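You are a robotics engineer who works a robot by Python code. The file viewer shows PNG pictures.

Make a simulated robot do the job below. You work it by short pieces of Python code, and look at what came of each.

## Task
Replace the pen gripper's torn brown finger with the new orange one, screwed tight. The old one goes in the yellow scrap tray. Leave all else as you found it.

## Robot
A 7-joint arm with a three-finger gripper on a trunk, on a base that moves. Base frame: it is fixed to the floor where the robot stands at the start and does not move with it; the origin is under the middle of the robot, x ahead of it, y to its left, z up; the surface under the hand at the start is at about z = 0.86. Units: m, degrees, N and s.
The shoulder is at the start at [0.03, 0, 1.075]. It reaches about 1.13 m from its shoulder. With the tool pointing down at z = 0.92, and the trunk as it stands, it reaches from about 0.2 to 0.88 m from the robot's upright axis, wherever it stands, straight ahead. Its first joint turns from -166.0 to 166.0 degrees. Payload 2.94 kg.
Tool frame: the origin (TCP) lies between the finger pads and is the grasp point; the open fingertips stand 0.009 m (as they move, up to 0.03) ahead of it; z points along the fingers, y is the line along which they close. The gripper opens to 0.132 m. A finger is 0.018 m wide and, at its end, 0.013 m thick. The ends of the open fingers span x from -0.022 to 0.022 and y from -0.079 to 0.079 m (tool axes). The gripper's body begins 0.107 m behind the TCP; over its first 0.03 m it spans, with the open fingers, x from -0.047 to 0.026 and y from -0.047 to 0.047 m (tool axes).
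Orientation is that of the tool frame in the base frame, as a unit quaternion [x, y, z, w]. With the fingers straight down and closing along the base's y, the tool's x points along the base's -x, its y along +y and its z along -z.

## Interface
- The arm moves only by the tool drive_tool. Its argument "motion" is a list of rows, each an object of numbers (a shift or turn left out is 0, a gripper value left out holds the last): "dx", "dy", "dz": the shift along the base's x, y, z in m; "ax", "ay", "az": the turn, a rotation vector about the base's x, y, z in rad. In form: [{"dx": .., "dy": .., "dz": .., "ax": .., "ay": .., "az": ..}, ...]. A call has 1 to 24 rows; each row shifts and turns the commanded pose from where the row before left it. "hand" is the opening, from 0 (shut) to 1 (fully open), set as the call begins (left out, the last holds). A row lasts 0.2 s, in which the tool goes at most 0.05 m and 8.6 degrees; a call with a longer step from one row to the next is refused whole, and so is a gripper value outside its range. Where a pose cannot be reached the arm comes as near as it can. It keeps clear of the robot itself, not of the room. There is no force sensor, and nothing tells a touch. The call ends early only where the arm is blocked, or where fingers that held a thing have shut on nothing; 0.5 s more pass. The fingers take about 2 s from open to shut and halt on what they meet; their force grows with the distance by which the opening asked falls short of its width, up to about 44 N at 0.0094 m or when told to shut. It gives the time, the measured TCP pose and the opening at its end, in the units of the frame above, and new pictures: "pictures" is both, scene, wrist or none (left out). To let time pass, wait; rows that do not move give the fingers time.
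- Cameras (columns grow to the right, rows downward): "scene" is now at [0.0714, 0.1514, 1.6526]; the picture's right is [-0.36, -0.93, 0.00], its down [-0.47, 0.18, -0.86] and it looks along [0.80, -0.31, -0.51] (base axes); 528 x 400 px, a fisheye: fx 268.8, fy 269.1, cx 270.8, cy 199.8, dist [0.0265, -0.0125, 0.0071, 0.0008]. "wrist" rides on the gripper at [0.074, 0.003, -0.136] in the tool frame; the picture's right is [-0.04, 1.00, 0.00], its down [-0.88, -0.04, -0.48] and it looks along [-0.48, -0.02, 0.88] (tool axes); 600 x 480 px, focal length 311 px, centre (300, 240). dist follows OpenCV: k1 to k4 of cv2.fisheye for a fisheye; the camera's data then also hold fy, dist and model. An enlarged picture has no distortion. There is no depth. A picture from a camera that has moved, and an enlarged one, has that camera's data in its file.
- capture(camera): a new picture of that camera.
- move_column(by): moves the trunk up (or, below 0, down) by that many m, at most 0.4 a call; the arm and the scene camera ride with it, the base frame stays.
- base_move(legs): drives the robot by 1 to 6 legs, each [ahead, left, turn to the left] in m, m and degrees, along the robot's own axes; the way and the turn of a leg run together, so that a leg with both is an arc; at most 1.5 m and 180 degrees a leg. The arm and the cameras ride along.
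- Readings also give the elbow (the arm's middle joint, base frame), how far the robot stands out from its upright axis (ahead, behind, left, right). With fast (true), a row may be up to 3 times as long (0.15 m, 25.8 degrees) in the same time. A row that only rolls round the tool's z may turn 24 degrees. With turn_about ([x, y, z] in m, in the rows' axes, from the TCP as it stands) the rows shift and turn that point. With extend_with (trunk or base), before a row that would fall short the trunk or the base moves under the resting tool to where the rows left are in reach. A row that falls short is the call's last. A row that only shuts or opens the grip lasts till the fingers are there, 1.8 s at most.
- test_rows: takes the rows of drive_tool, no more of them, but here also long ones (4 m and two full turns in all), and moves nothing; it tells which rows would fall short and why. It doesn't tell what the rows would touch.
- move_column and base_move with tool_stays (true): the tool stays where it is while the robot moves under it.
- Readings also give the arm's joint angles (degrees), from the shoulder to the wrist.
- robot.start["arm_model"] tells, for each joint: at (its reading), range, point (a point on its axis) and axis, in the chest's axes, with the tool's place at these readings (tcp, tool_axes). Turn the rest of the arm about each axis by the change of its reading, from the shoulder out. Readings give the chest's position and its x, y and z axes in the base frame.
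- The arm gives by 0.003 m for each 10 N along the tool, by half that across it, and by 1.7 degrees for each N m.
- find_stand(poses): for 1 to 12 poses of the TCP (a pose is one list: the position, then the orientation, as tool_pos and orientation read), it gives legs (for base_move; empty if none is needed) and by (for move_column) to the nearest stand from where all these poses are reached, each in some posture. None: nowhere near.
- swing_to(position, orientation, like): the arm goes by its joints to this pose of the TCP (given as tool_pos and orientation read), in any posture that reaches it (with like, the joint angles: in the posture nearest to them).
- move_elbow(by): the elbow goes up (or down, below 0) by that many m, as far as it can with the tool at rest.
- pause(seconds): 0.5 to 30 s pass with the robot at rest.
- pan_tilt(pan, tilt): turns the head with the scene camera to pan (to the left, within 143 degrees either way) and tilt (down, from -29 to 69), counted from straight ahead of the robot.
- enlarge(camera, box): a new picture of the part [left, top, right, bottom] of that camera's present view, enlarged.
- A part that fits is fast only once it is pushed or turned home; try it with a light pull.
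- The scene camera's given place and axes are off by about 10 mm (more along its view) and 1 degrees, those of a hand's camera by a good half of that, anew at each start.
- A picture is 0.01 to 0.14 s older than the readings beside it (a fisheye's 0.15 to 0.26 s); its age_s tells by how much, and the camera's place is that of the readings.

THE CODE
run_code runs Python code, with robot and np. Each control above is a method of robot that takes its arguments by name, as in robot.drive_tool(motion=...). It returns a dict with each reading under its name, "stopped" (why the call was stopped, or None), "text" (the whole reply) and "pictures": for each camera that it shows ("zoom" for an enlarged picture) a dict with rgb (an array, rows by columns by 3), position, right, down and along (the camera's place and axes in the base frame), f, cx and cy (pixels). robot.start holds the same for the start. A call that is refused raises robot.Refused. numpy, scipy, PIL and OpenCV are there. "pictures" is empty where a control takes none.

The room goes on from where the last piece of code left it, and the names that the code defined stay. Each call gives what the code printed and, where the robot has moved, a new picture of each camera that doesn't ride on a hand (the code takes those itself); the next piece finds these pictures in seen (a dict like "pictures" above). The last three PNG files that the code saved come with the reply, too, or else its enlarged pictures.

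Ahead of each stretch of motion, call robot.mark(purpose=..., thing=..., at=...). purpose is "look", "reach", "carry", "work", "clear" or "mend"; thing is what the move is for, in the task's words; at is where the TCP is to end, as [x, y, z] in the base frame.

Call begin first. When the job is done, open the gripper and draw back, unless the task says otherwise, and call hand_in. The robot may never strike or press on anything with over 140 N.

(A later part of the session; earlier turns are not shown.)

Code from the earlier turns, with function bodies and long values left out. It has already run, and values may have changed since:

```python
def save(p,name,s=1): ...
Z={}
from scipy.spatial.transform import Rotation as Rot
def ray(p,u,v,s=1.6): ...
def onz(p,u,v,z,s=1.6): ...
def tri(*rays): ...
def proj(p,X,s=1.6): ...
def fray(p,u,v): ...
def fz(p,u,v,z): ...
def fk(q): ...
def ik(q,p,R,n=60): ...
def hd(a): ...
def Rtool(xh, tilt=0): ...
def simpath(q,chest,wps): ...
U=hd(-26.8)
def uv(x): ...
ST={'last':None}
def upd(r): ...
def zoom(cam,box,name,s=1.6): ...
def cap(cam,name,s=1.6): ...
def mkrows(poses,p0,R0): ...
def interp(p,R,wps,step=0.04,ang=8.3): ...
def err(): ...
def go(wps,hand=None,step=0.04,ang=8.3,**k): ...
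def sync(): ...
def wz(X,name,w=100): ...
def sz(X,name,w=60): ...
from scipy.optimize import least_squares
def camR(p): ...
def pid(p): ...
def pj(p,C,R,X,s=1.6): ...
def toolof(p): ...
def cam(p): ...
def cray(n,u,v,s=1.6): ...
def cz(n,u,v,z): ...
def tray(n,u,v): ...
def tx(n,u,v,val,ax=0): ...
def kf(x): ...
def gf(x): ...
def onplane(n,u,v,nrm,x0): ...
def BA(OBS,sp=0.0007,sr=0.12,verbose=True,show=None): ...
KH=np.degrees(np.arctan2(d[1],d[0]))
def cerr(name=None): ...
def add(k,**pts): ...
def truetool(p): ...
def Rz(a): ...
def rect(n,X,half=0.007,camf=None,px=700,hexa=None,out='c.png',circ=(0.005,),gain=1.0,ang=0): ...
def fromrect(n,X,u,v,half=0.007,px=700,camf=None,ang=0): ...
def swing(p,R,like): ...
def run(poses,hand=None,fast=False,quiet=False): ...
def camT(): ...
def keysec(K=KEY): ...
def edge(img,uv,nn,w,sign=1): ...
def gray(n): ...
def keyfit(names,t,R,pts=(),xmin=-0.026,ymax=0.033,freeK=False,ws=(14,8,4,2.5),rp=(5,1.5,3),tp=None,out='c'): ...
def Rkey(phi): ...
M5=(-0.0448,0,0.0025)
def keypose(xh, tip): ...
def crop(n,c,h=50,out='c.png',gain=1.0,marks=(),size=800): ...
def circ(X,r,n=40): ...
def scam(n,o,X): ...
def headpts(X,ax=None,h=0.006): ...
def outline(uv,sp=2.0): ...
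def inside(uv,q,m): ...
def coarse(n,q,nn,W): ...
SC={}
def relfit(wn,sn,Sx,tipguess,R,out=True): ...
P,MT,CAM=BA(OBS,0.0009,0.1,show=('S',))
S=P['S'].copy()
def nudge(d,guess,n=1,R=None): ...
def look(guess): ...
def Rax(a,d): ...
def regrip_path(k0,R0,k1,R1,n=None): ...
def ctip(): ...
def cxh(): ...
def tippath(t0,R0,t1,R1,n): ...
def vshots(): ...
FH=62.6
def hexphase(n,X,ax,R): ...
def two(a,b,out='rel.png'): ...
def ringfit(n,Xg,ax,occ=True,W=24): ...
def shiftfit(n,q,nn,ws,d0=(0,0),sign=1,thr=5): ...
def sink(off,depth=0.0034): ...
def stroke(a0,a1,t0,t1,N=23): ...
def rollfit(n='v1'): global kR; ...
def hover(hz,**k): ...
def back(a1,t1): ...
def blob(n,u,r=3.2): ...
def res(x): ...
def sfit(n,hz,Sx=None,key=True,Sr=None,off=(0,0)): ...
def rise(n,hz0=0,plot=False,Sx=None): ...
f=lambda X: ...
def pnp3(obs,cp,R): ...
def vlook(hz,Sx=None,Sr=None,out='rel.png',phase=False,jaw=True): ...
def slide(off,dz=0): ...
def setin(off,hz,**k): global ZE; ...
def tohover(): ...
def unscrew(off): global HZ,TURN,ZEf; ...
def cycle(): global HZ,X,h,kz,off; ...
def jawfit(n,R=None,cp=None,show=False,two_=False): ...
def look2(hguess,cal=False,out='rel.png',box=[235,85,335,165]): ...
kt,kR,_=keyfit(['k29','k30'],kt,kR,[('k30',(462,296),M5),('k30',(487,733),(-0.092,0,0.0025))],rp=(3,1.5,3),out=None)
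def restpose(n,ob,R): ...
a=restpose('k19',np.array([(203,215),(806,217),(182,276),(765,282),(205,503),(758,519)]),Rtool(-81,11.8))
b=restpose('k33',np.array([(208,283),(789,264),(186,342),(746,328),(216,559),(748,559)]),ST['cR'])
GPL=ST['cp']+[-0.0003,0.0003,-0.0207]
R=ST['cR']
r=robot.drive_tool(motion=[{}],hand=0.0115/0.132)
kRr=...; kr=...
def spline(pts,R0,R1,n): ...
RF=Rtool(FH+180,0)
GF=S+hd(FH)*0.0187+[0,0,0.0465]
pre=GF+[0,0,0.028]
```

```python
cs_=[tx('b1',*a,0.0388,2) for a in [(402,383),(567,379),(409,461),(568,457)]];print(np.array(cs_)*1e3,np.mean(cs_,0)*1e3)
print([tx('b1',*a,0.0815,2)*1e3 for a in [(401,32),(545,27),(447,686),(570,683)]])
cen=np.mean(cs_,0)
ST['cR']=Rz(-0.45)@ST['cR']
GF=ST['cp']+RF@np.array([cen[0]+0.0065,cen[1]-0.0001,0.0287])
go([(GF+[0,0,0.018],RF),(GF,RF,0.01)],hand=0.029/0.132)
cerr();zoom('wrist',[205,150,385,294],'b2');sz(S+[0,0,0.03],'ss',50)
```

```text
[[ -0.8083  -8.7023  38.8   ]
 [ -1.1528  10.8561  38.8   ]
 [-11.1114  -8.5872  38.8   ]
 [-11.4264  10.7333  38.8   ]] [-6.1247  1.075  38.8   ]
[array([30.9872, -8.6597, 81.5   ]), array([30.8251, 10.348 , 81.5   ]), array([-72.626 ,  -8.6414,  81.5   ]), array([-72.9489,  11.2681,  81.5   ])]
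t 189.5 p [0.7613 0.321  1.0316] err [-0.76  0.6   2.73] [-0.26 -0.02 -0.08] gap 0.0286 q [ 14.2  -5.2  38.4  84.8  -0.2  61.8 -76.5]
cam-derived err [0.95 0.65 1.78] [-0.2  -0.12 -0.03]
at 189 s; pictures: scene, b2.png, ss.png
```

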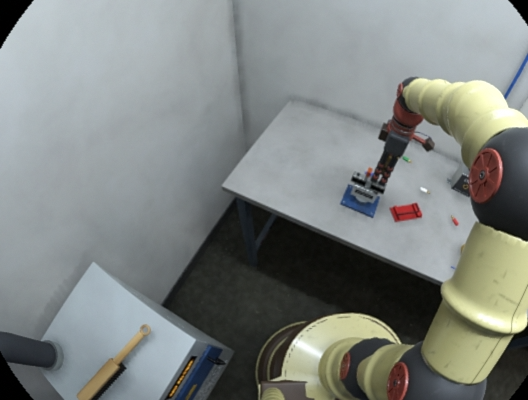

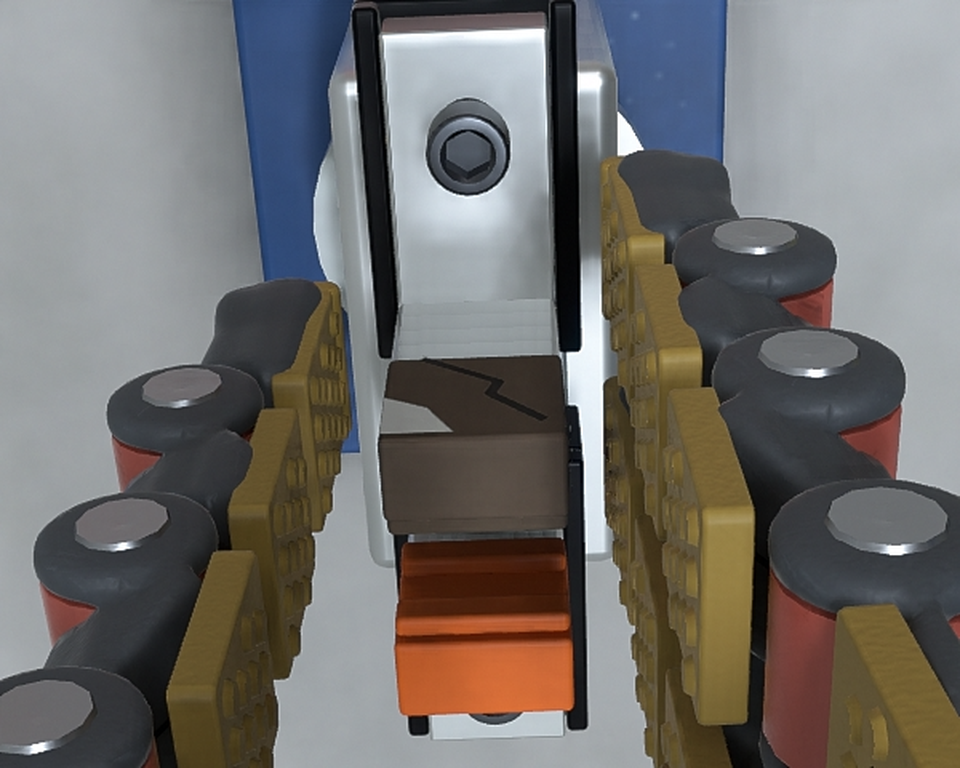

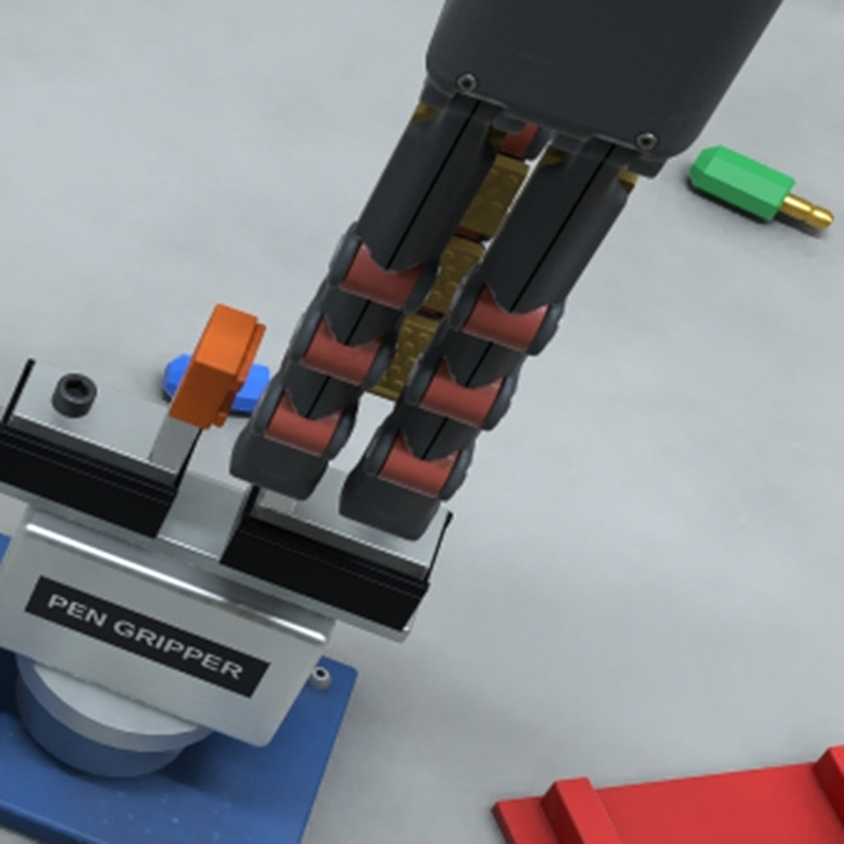

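```python
GF=GF-[0,0,0.002]
go([(GF,RF)],hand=0.024/0.132)
r=robot.drive_tool(motion=[{},{}],hand=0.0145/0.132);upd(r);print(r['time'],ST['gap'],err(),r['stopped'])
zoom('wrist',[205,150,385,294],'b3')
robot.mark(purpose='carry',thing='torn brown finger to the yellow scrap tray',at=[0.52,-0.05,0.925])
go([(GF+[0,0,0.007],RF),(GF+[0,0,0.007],RF)],step=0.0018)
zoom('wrist',[205,150,385,294],'b4');sz(S+[0,0,0.03],'ss',50)
```

```text
t 190.3 p [0.7608 0.321  1.0275] err [-1.26  0.6   0.63] [-0.26 -0.02 -0.08] gap 0.0241 q [ 14.2  -5.1  38.5  84.9  -0.2  61.5 -76.4]
191.5 0.0204 (array([ 1.44, -0.7 ,  0.03]), array([-0.16,  0.04, -0.08])) None
t 192.6 p [0.762  0.3212 1.0333] err [-0.06  0.8  -0.57] [-0.16  0.04 -0.08] gap 0.0204 q [ 14.2  -5.1  38.1  84.6  -0.2  62.3 -76.4]
at 193 s; pictures: scene, b3.png, b4.png, ss.png
```

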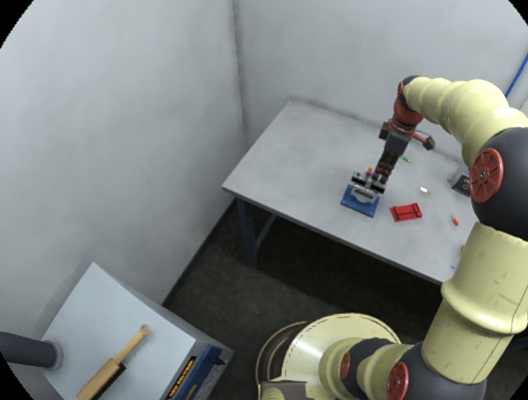

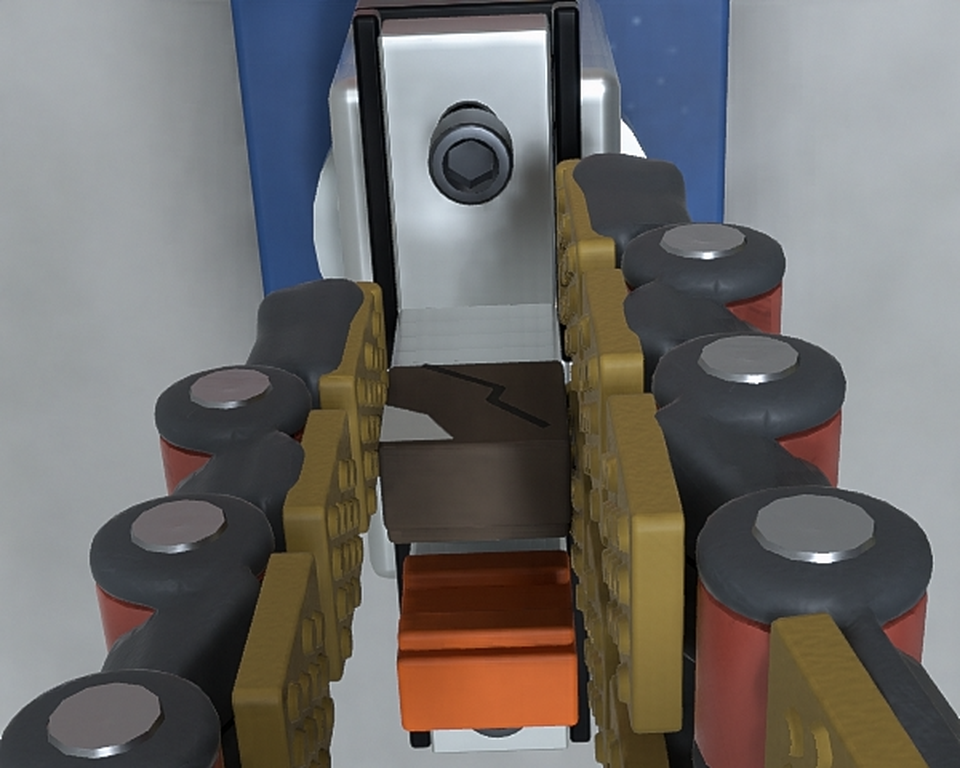

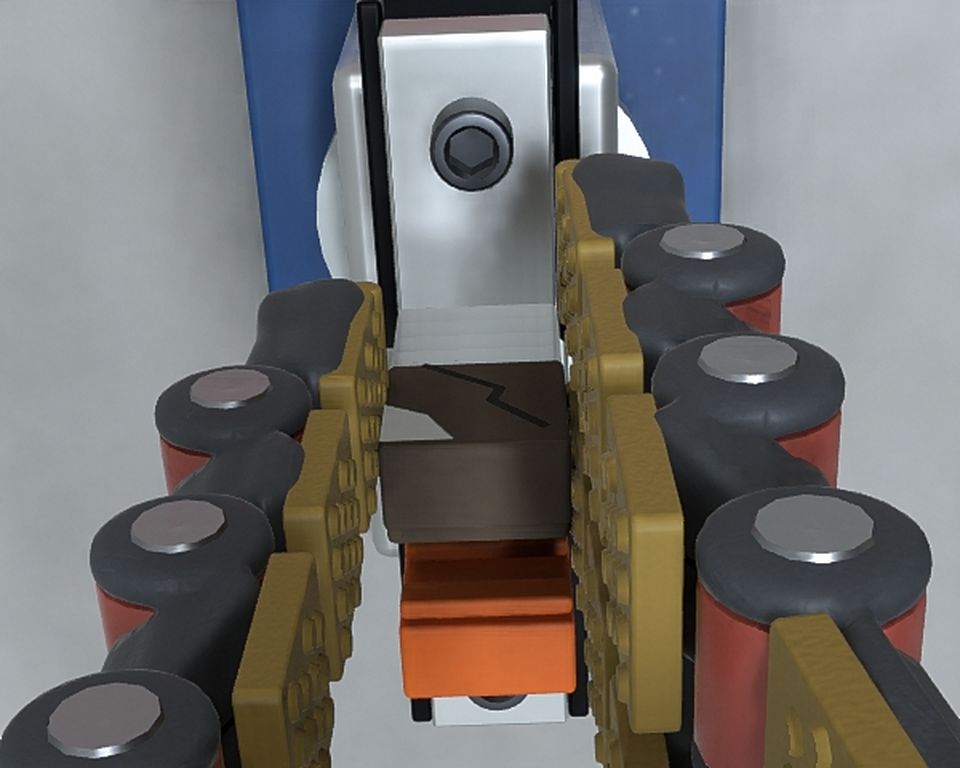

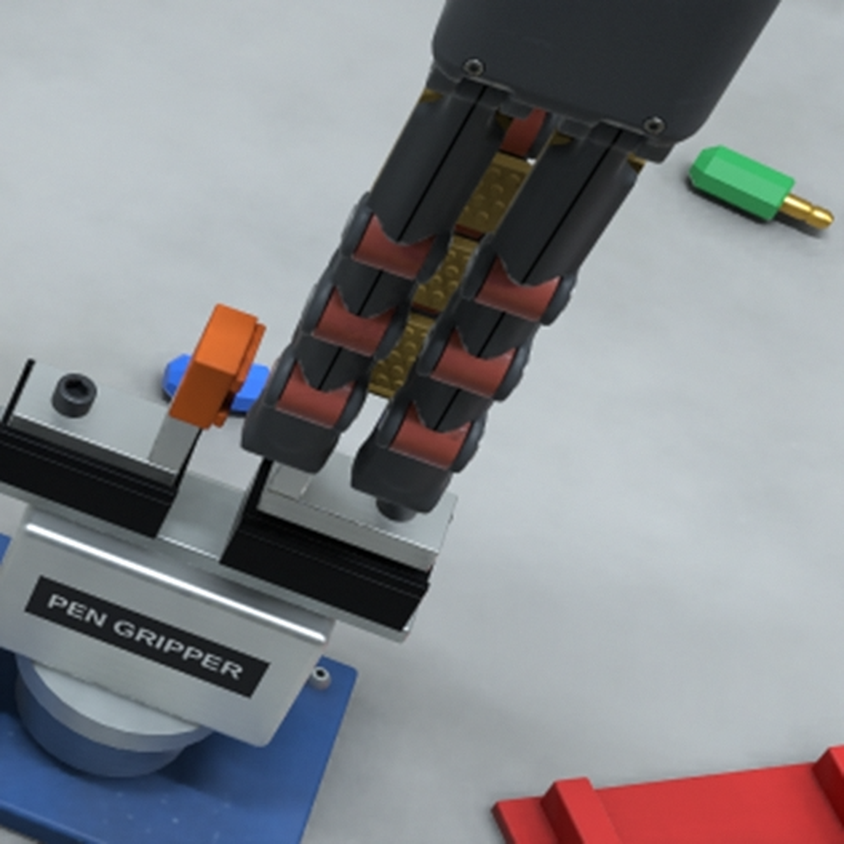

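```python
ytc=np.mean([cz('yt1',*a,0.883) for a in [(395,85),(825,318),(145,505)]][1:],0);print(ytc)
sz([0.5,-0.06,0.87],'yt2',60)
pre=np.array([ytc[0],ytc[1],0.965])+U*0.015+hd(FH)*0.012
run([(GF+[0,0,0.016],RF)]+spline([GF+[0,0,0.016],GF+[0,0,0.03]-hd(FH)*0.04,GF+[0,0,0.015]-hd(FH)*0.2,pre+hd(FH)*0.04+[0,0,0.02],pre],RF,RF,16))
cerr();cap('wrist','w8');sz(S,'jaw',50);sz([0.5,-0.06,0.89],'yt2',60)
```

```text
[ 0.5111 -0.0465  0.883 ]
t 197.2 p [ 0.5297 -0.0439  0.9656] err [-0.3  -1.33  0.6 ] [-0.16  0.04 -0.08] gap 0.0204 q [  60.6    3.1   39.1   81.6   -0.2   55.9 -122.9]
cam-derived err [2.05 0.59 1.14] [-0.2   0.06 -0.07]
at 197 s; pictures: scene, w8.png, jaw.png, yt2.png
```

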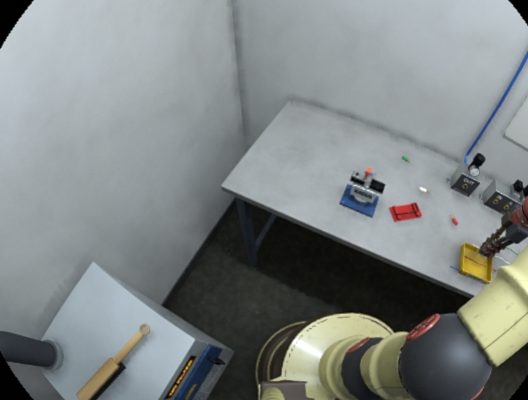

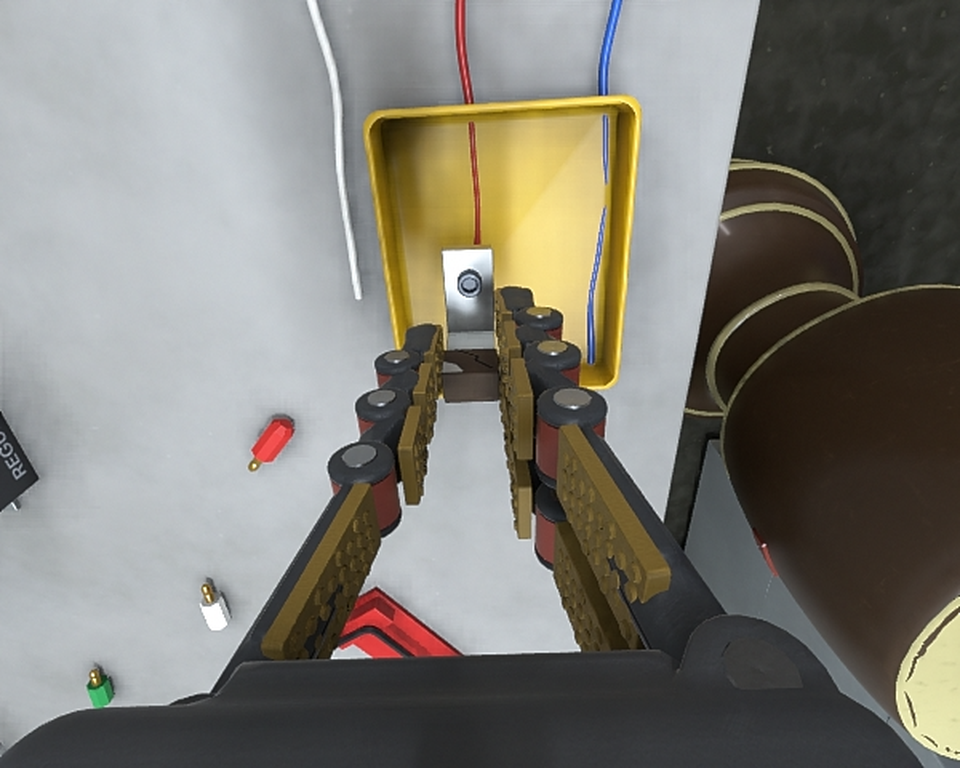

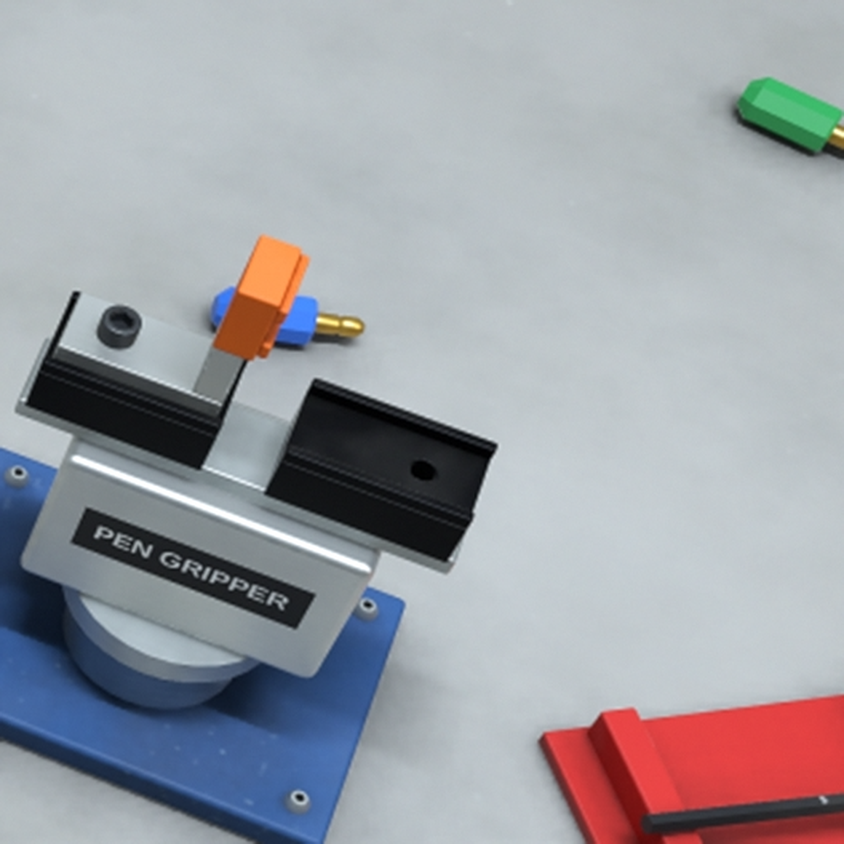

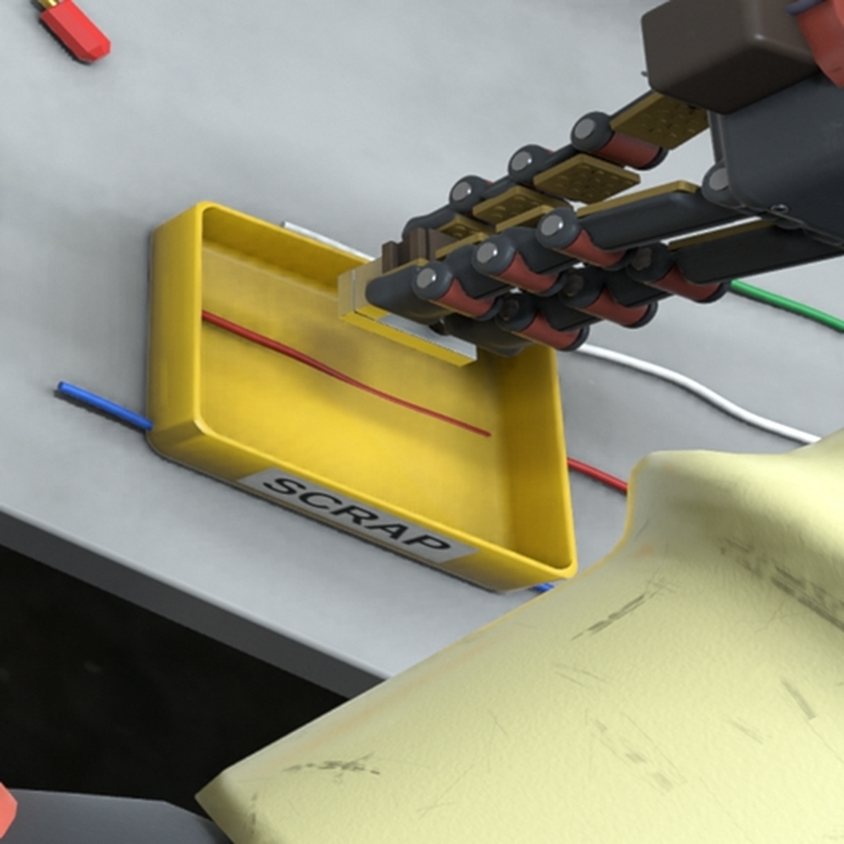

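```python
zt=0.9655
print('rim',[tx('w8',*a,zt-0.883,2)*1e3 for a in [(370,115),(636,100),(613,385)]])
print('red',[tx('w8',*a,zt-0.861,2)*1e3 for a in [(471,125),(477,240)]],'blue',[tx('w8',*a,zt-0.861,2)*1e3 for a in [(605,130),(598,260),(591,360)]])
print(P['dot'])
# table height from the blue hose's free end, seen by both cameras
def sray(n,u,v):
    p=Z[n];d=SC['R']@np.array([((u+.5)/1.6-.5-p['cx'])/p['f'],((v+.5)/1.6-.5-p['cy'])/p['f'],1]);return SC['C'],d/np.linalg.norm(d)
print(tri(cray('w8',358,298),sray('yt2',283,225)),tri(cray('w8',613,385),sray('yt2',197,428)))
print(tri(cray('w8',613,385),cray('w3',786,500)))
```

```text
rim [array([ 78.1409, -36.5445,  82.5   ]), array([79.0073, 68.6076, 82.5   ]), array([-48.9909,  70.6441,  82.5   ])]
red [array([ 72.559 ,   3.1049, 104.5   ]), array([ 22.7141,   3.5401, 104.5   ])] blue [array([ 68.1539,  62.2721, 104.5   ]), array([ 10.3587,  63.3427, 104.5   ]), array([-44.9925,  63.4771, 104.5   ])]
[0.6711 0.1473 0.8587]
(array([ 0.5845, -0.067 ,  0.8683]), [0.0008, 0.0008]) (array([0.4922, 0.0302, 0.8894]), [0.0004, 0.0004])
(array([0.4911, 0.0305, 0.89  ]), [0.001, 0.001])
at 197 s; pictures: none, as the robot has not moved
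```

```python
GY=ST['cp']+RF@np.array([0,0.021,0]);GY[2]=0.9205
go([(GY+[0,0,0.025],RF),(GY+[0,0,0.007],RF,0.01),(GY,RF,0.0025),(GY,RF)])
zoom('wrist',[205,150,385,294],'b5');cerr()
```

```text
t 198.8 p [ 0.5125 -0.0323  0.9218] err [1.15 0.6  1.3 ] [-0.16  0.04 -0.08] gap 0.0204 q [  61.8    1.8   43.9   83.5   -0.2   50.5 -124. ]
cam-derived err [1.03 0.65 1.85] [-0.19  0.06  0.07]
at 199 s; pictures: scene, b5.png
```

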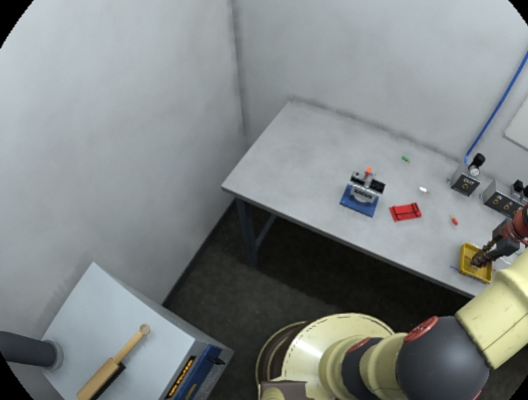

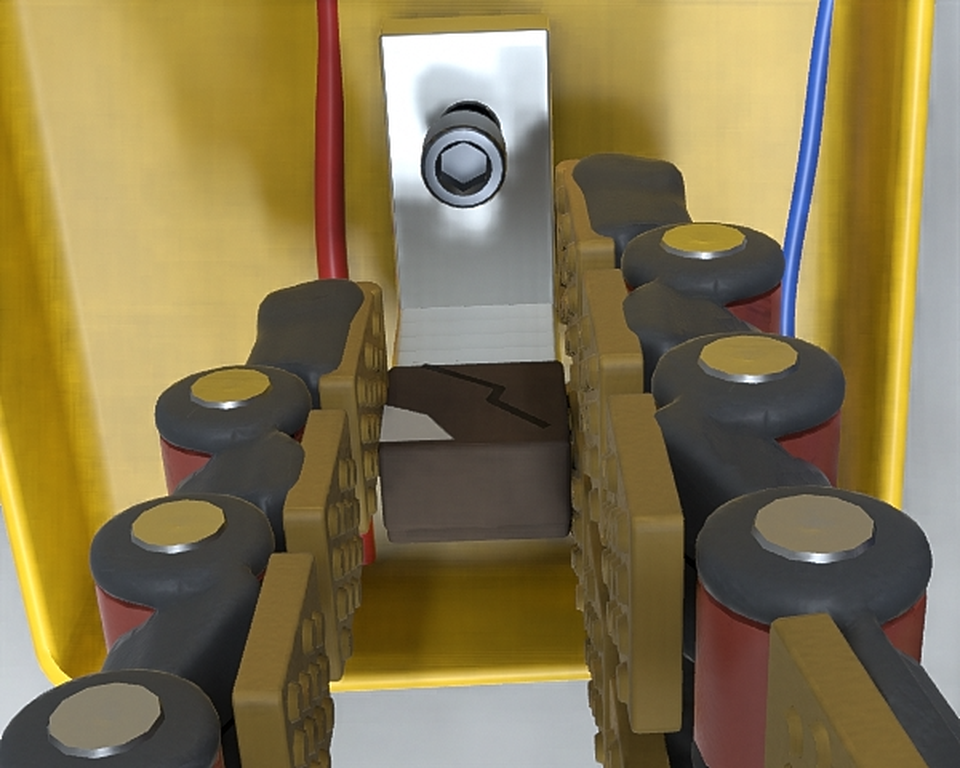

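```python
robot.mark(purpose='clear',thing='torn brown finger',at=list(map(float,GY+[0,0,0.035])))
r=robot.drive_tool(motion=[{}],hand=0.032/0.132);upd(r)
go([(GY+[0,0,0.008],RF),(GY+[0,0,0.032],RF,0.024)])
zoom('wrist',[235,130,355,226],'b6');cerr()
hole=cz('nf0',543,416,0.869);e1=cz('nf0',587,497,0.869)+cz('nf0',625,393,0.869)-cz('nf0',440,306,0.869)-cz('nf0',403,413,0.869);NH=np.degrees(np.arctan2(e1[1],e1[0]));print(hole,NH)
RN=Rtool(NH,0);GN=hole-hd(NH)*0.0187;GN[2]=0.9205;pre=GN+[0,0,0.03]
path=spline([ST['cp'],ST['cp']+[-0.01,-0.05,0.025],pre+[0.012,0.06,0.025],pre],RF,NH-FH-180,22)
print(robot.test_rows(motion=mkrows(path+[(GN,RN)],ST['cp'],ST['cR']))['text'])
```

```text
t 200.7 p [ 0.5114 -0.0317  0.954 ] err [0.05 1.2  1.5 ] [-0.22  0.14 -0.08] gap 0.0316 q [  61.8    0.3   42.1   83.5   -0.2   53.8 -124. ]
cam-derived err [1.02 2.59 2.15] [-0.23  0.14 -0.01]
[ 0.4518 -0.343   0.869 ] 63.07651214120703
every row is in reach
at 201 s; pictures: scene, b6.png
```

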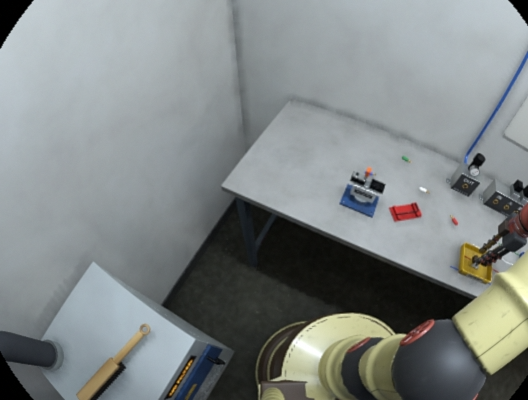

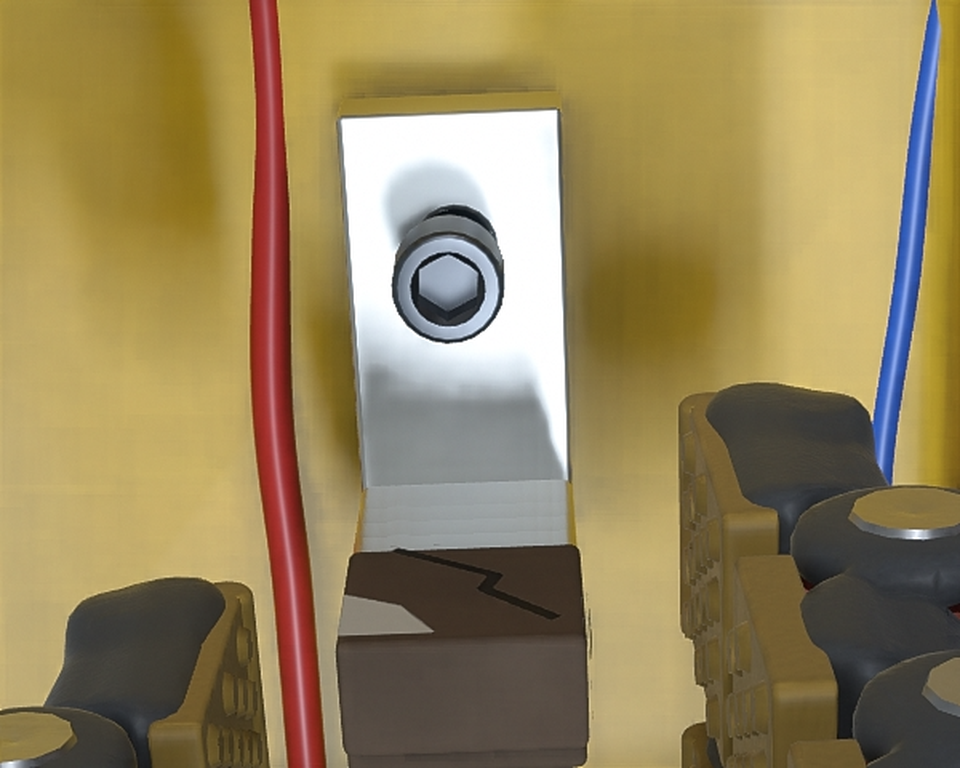

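```python
B6=(ST['cp'].copy(),ST['cR'].copy())
robot.mark(purpose='reach',thing='new orange finger',at=list(map(float,GN)))
run(path,hand=0.036/0.132);cerr();zoom('wrist',[205,140,385,284],'n1');cap('wrist','w9')
```

```text
t 206.1 p [ 0.4442 -0.361   0.9506] err [ 0.84 -1.29  0.1 ] [-0.12  0.2   0.01] gap 0.0356 q [76.9 56.6 11.5 29.8 -0.1 81.9 40.4]
cam-derived err [ 1.35 -1.63  0.21] [0.1  0.19 0.02]
at 206 s; pictures: scene, n1.png, w9.png
```

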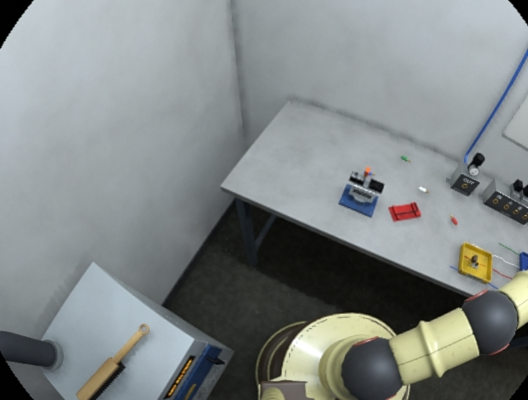

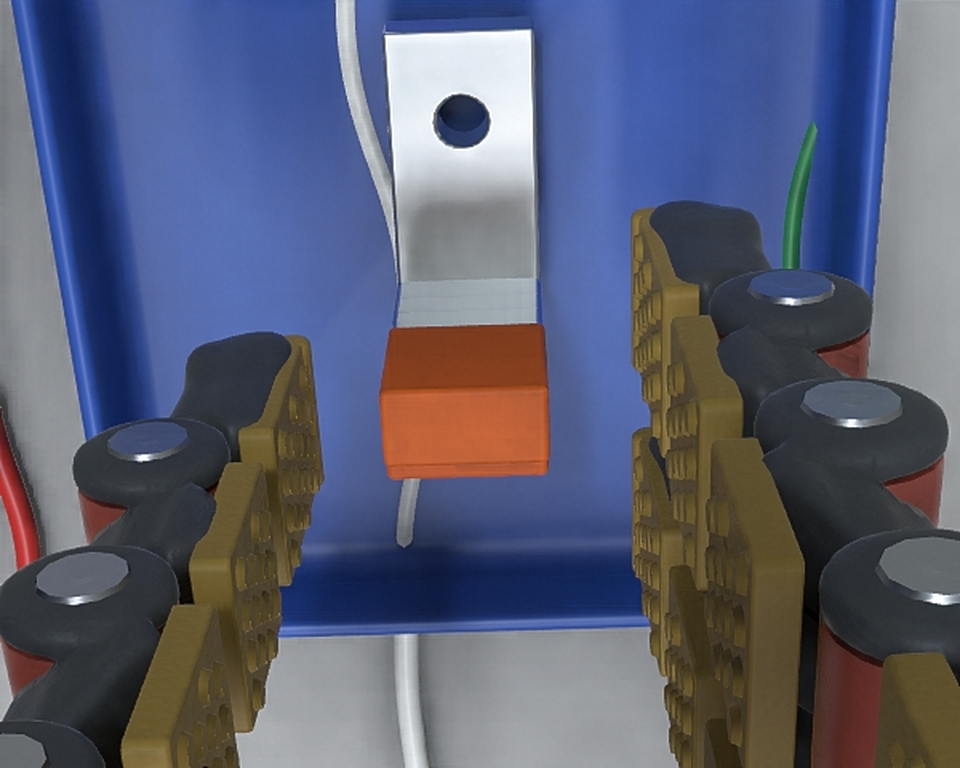

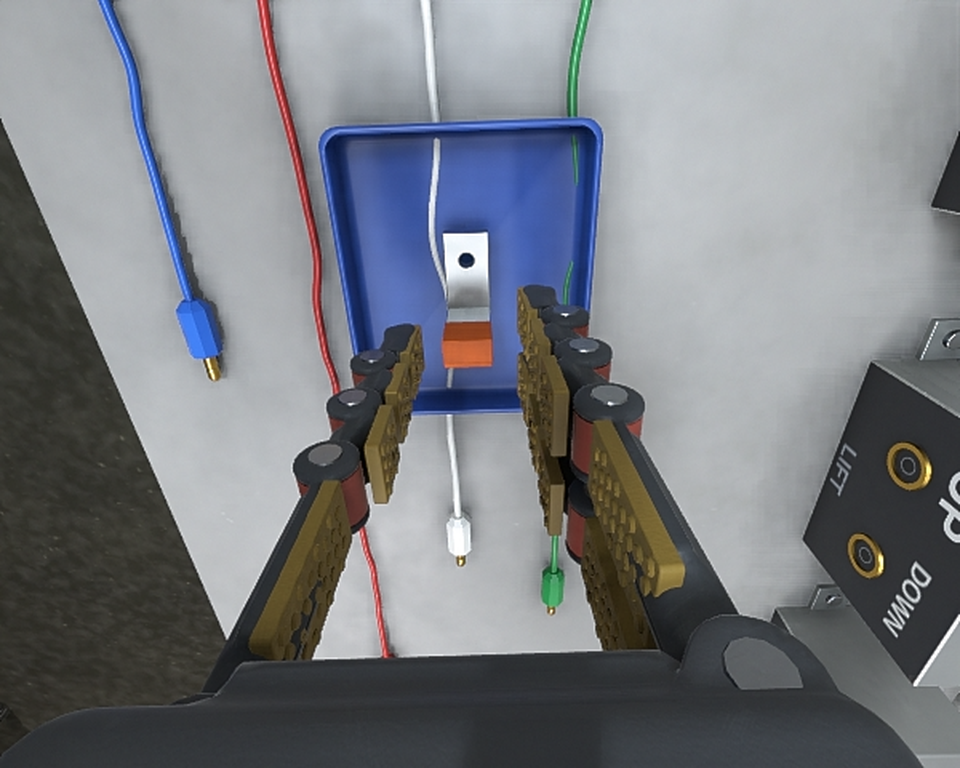

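```python
FM=np.array([[11.75,-9.7,6],[11.75,9.7,6],[-20,-9.8,-36.3],[-20,9.8,-36.3],[-22,-9.7,5.6],[-22,9.7,5.6]])/1e3  # tool-like axes, origin = S
def fingerpose(n,ob):
    C,Rc=camT();so=least_squares(lambda x:(pj(Z[n],C,Rc,x[:3]+FM@Rz(x[3]*1e3).T)-np.array(ob)).ravel(),[0.018,0,0.06,0],x_scale=1e-3);print(n,np.round(so.x*1e3,2),np.round(so.fun,1));return so.x
a1=fingerpose('b1',[(401,32),(545,27),(402,383),(567,379),(417,282),(553,277)])
a3=fingerpose('b3',[(383,36),(547,30),(381,442),(569,438),(399,308),(553,303)])
n1=fingerpose('n1',[(385,33),(531,29),(381,391),(548,387),(400,283),(537,279)])
d=n1-a3;RN=ST['cR']@Rz(d[3]*1e3*0.8);GN=ST['cp']+ST['cR']@n1[:3]-RN@a3[:3];print(d)
go([(GN+[0,0,0.018],RN),(GN,RN,0.01)],hand=0.028/0.132);zoom('wrist',[205,150,385,294],'n2')
```

```text
b1 [19.2   0.95 74.35  0.04] [-1.   2.1  2.6  0.8 -1.7  2.5 -0.9 -0.1 -0.1 -2.7  1.5 -3.3]
b3 [18.53  0.18 46.84  0.41] [-0.4  0.9  1.4  1.  -2.2  2.1 -1.4 -0.1  2.  -2.2  1.3 -2.4]
n1 [19.79 -1.09 71.36  0.6 ] [-1.4  1.4  2.2  0.5 -1.6  0.1 -0.2 -1.1 -0.5 -0.2  1.9 -0.6]
[ 0.0013 -0.0013  0.0245  0.0002]
t 207.8 p [ 0.4437 -0.3564  0.9265] err [0.95 1.59 0.52] [-0.02  0.26  0.16] gap 0.0276 q [76.8 55.5 13.7 31.9 -0.2 78.7 40.5]
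at 208 s; pictures: scene, n2.png
```

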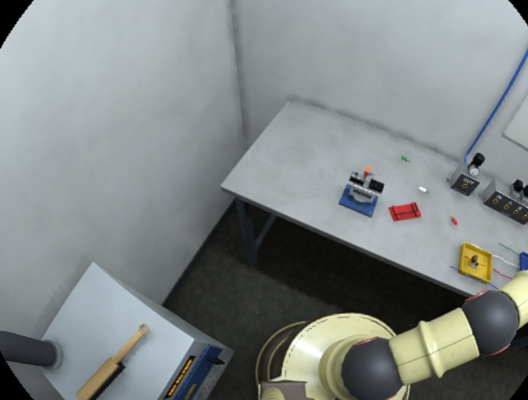

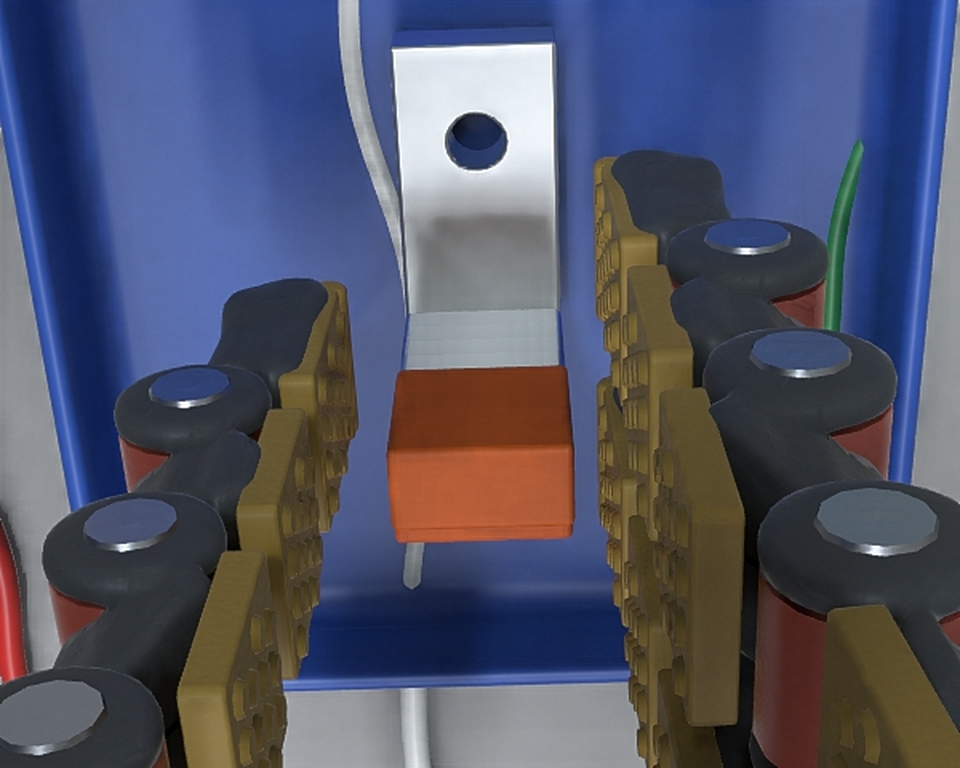

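```python
n2=fingerpose('n2',[(391,48),(553,42),(388,450),(574,446),(408,313),(558,309)])
GN=ST['cp']+ST['cR']@(n2[:3]-a3[:3])*0.8
go([(GN,RN)],hand=0.024/0.132)
r=robot.drive_tool(motion=[{},{}],hand=0.0145/0.132);upd(r);print(r['time'],ST['gap'],err(),r['stopped'])
zoom('wrist',[205,150,385,294],'n3')
robot.mark(purpose='carry',thing='new orange finger onto the jaw',at=list(map(float,GF)))
go([(GN+[0,0,0.005],RN),(GN+[0,0,0.03],RN,0.013)]);zoom('wrist',[205,150,385,294],'n4')
preJ=GF+[0,0,0.012]-hd(FH)*0.0
pathJ=spline([ST['cp'],ST['cp']+[0.025,0.06,0.05],[0.62,0.0,1.06],preJ-hd(FH)*0.06+[0,0,0.025],preJ-hd(FH)*0.008+[0,0,0.012],preJ],RN,FH+180-np.degrees(np.arctan2(RN[1,0],RN[0,0])),24)
print(robot.test_rows(motion=mkrows(pathJ,ST['cp'],ST['cR']))['text'],max(np.linalg.norm([r['dx'],r['dy'],r['dz']]) for r in mkrows(pathJ,ST['cp'],ST['cR'])),[np.round((p-GF)@np.column_stack([hd(FH),hd(FH+90),[0,0,1]])*1e3) for p,R in pathJ[-7:]])
```

```text
n2 [16.68  0.84 48.78  0.51] [-0.5  0.2  1.2  0.7 -0.7  0.9 -0.6 -1.  -0.3  0.1  1.2 -0.8]
t 208.5 p [ 0.4425 -0.3605  0.9247] err [-0.06 -0.95  0.27] [0.14 0.22 0.  ] gap 0.0236 q [76.9 56.3 13.1 30.8 -0.2 79.6 40.4]
209.5 0.0206 (array([ 0.14, -0.85,  0.07]), array([0.17, 0.38, 0.16])) None
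t 210.6 p [ 0.4418 -0.3603  0.9544] err [-0.76 -0.75 -0.03] [0.23 0.28 0.16] gap 0.0206 q [76.9 56.9 10.6 29.2 -0.2 83.2 40.4]
every row is in reach 0.04287107121288966 [array([-152.,   -4.,   37.]), array([-118.,   -2.,   37.]), array([-85.,  -1.,  37.]), array([-55.,   0.,  37.]), array([-29.,   0.,  35.]), array([-10.,   0.,  26.]), array([ 0.,  0., 12.])]
at 211 s; pictures: scene, n3.png, n4.png
```

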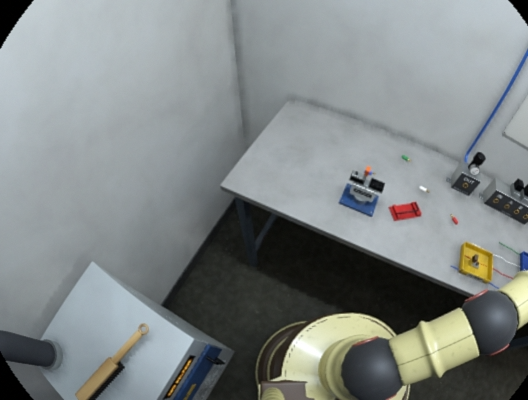

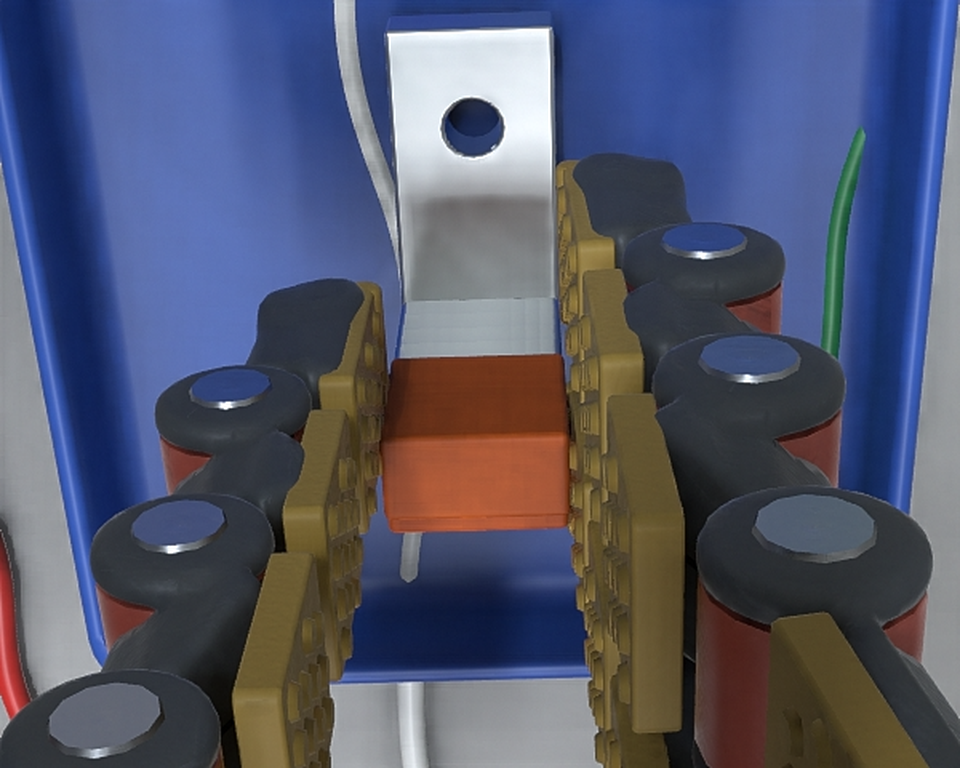

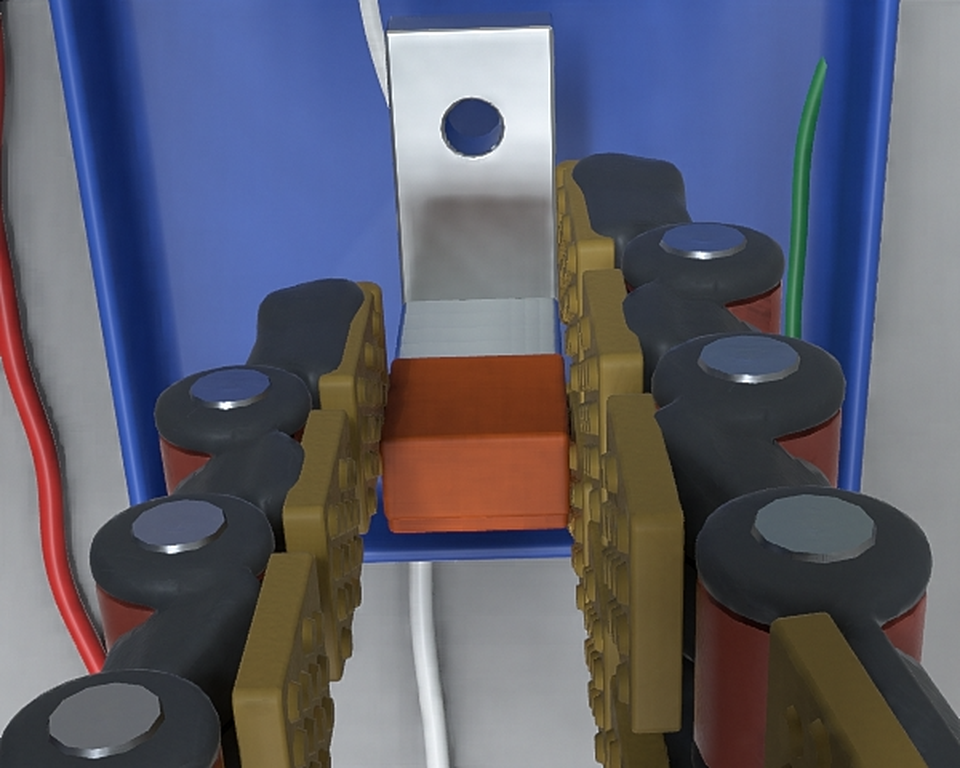

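```python
n4=fingerpose('n4',[(387,31),(552,26),(382,437),(569,433),(402,301),(554,297)])
sh=-RF@(n4[:3]-a3[:3]);GJ=GF+sh
run([(p+sh*(i+1)/24-[0,0,0.005*(i==23)],R) for i,(p,R) in enumerate(pathJ)])
zoom('wrist',[205,150,385,294],'n5');zoom('wrist',[243,135,343,215],'n6');sz(S+[0,0,0.01],'ss',50)
```

```text
n4 [18.95  0.55 47.37  0.96] [-0.3  0.2  0.3  0.9 -1.5  0.3  0.1 -0.4  0.2 -0.6  1.4 -0.5]
t 216.1 p [0.7649 0.3219 1.0345] err [2.31 1.3  0.09] [-0.16  0.04  0.07] gap 0.0206 q [ 14.2  -2.6  33.7  87.7   0.   61.1 -76.4]
at 216 s; pictures: scene, n5.png, n6.png, ss.png
```

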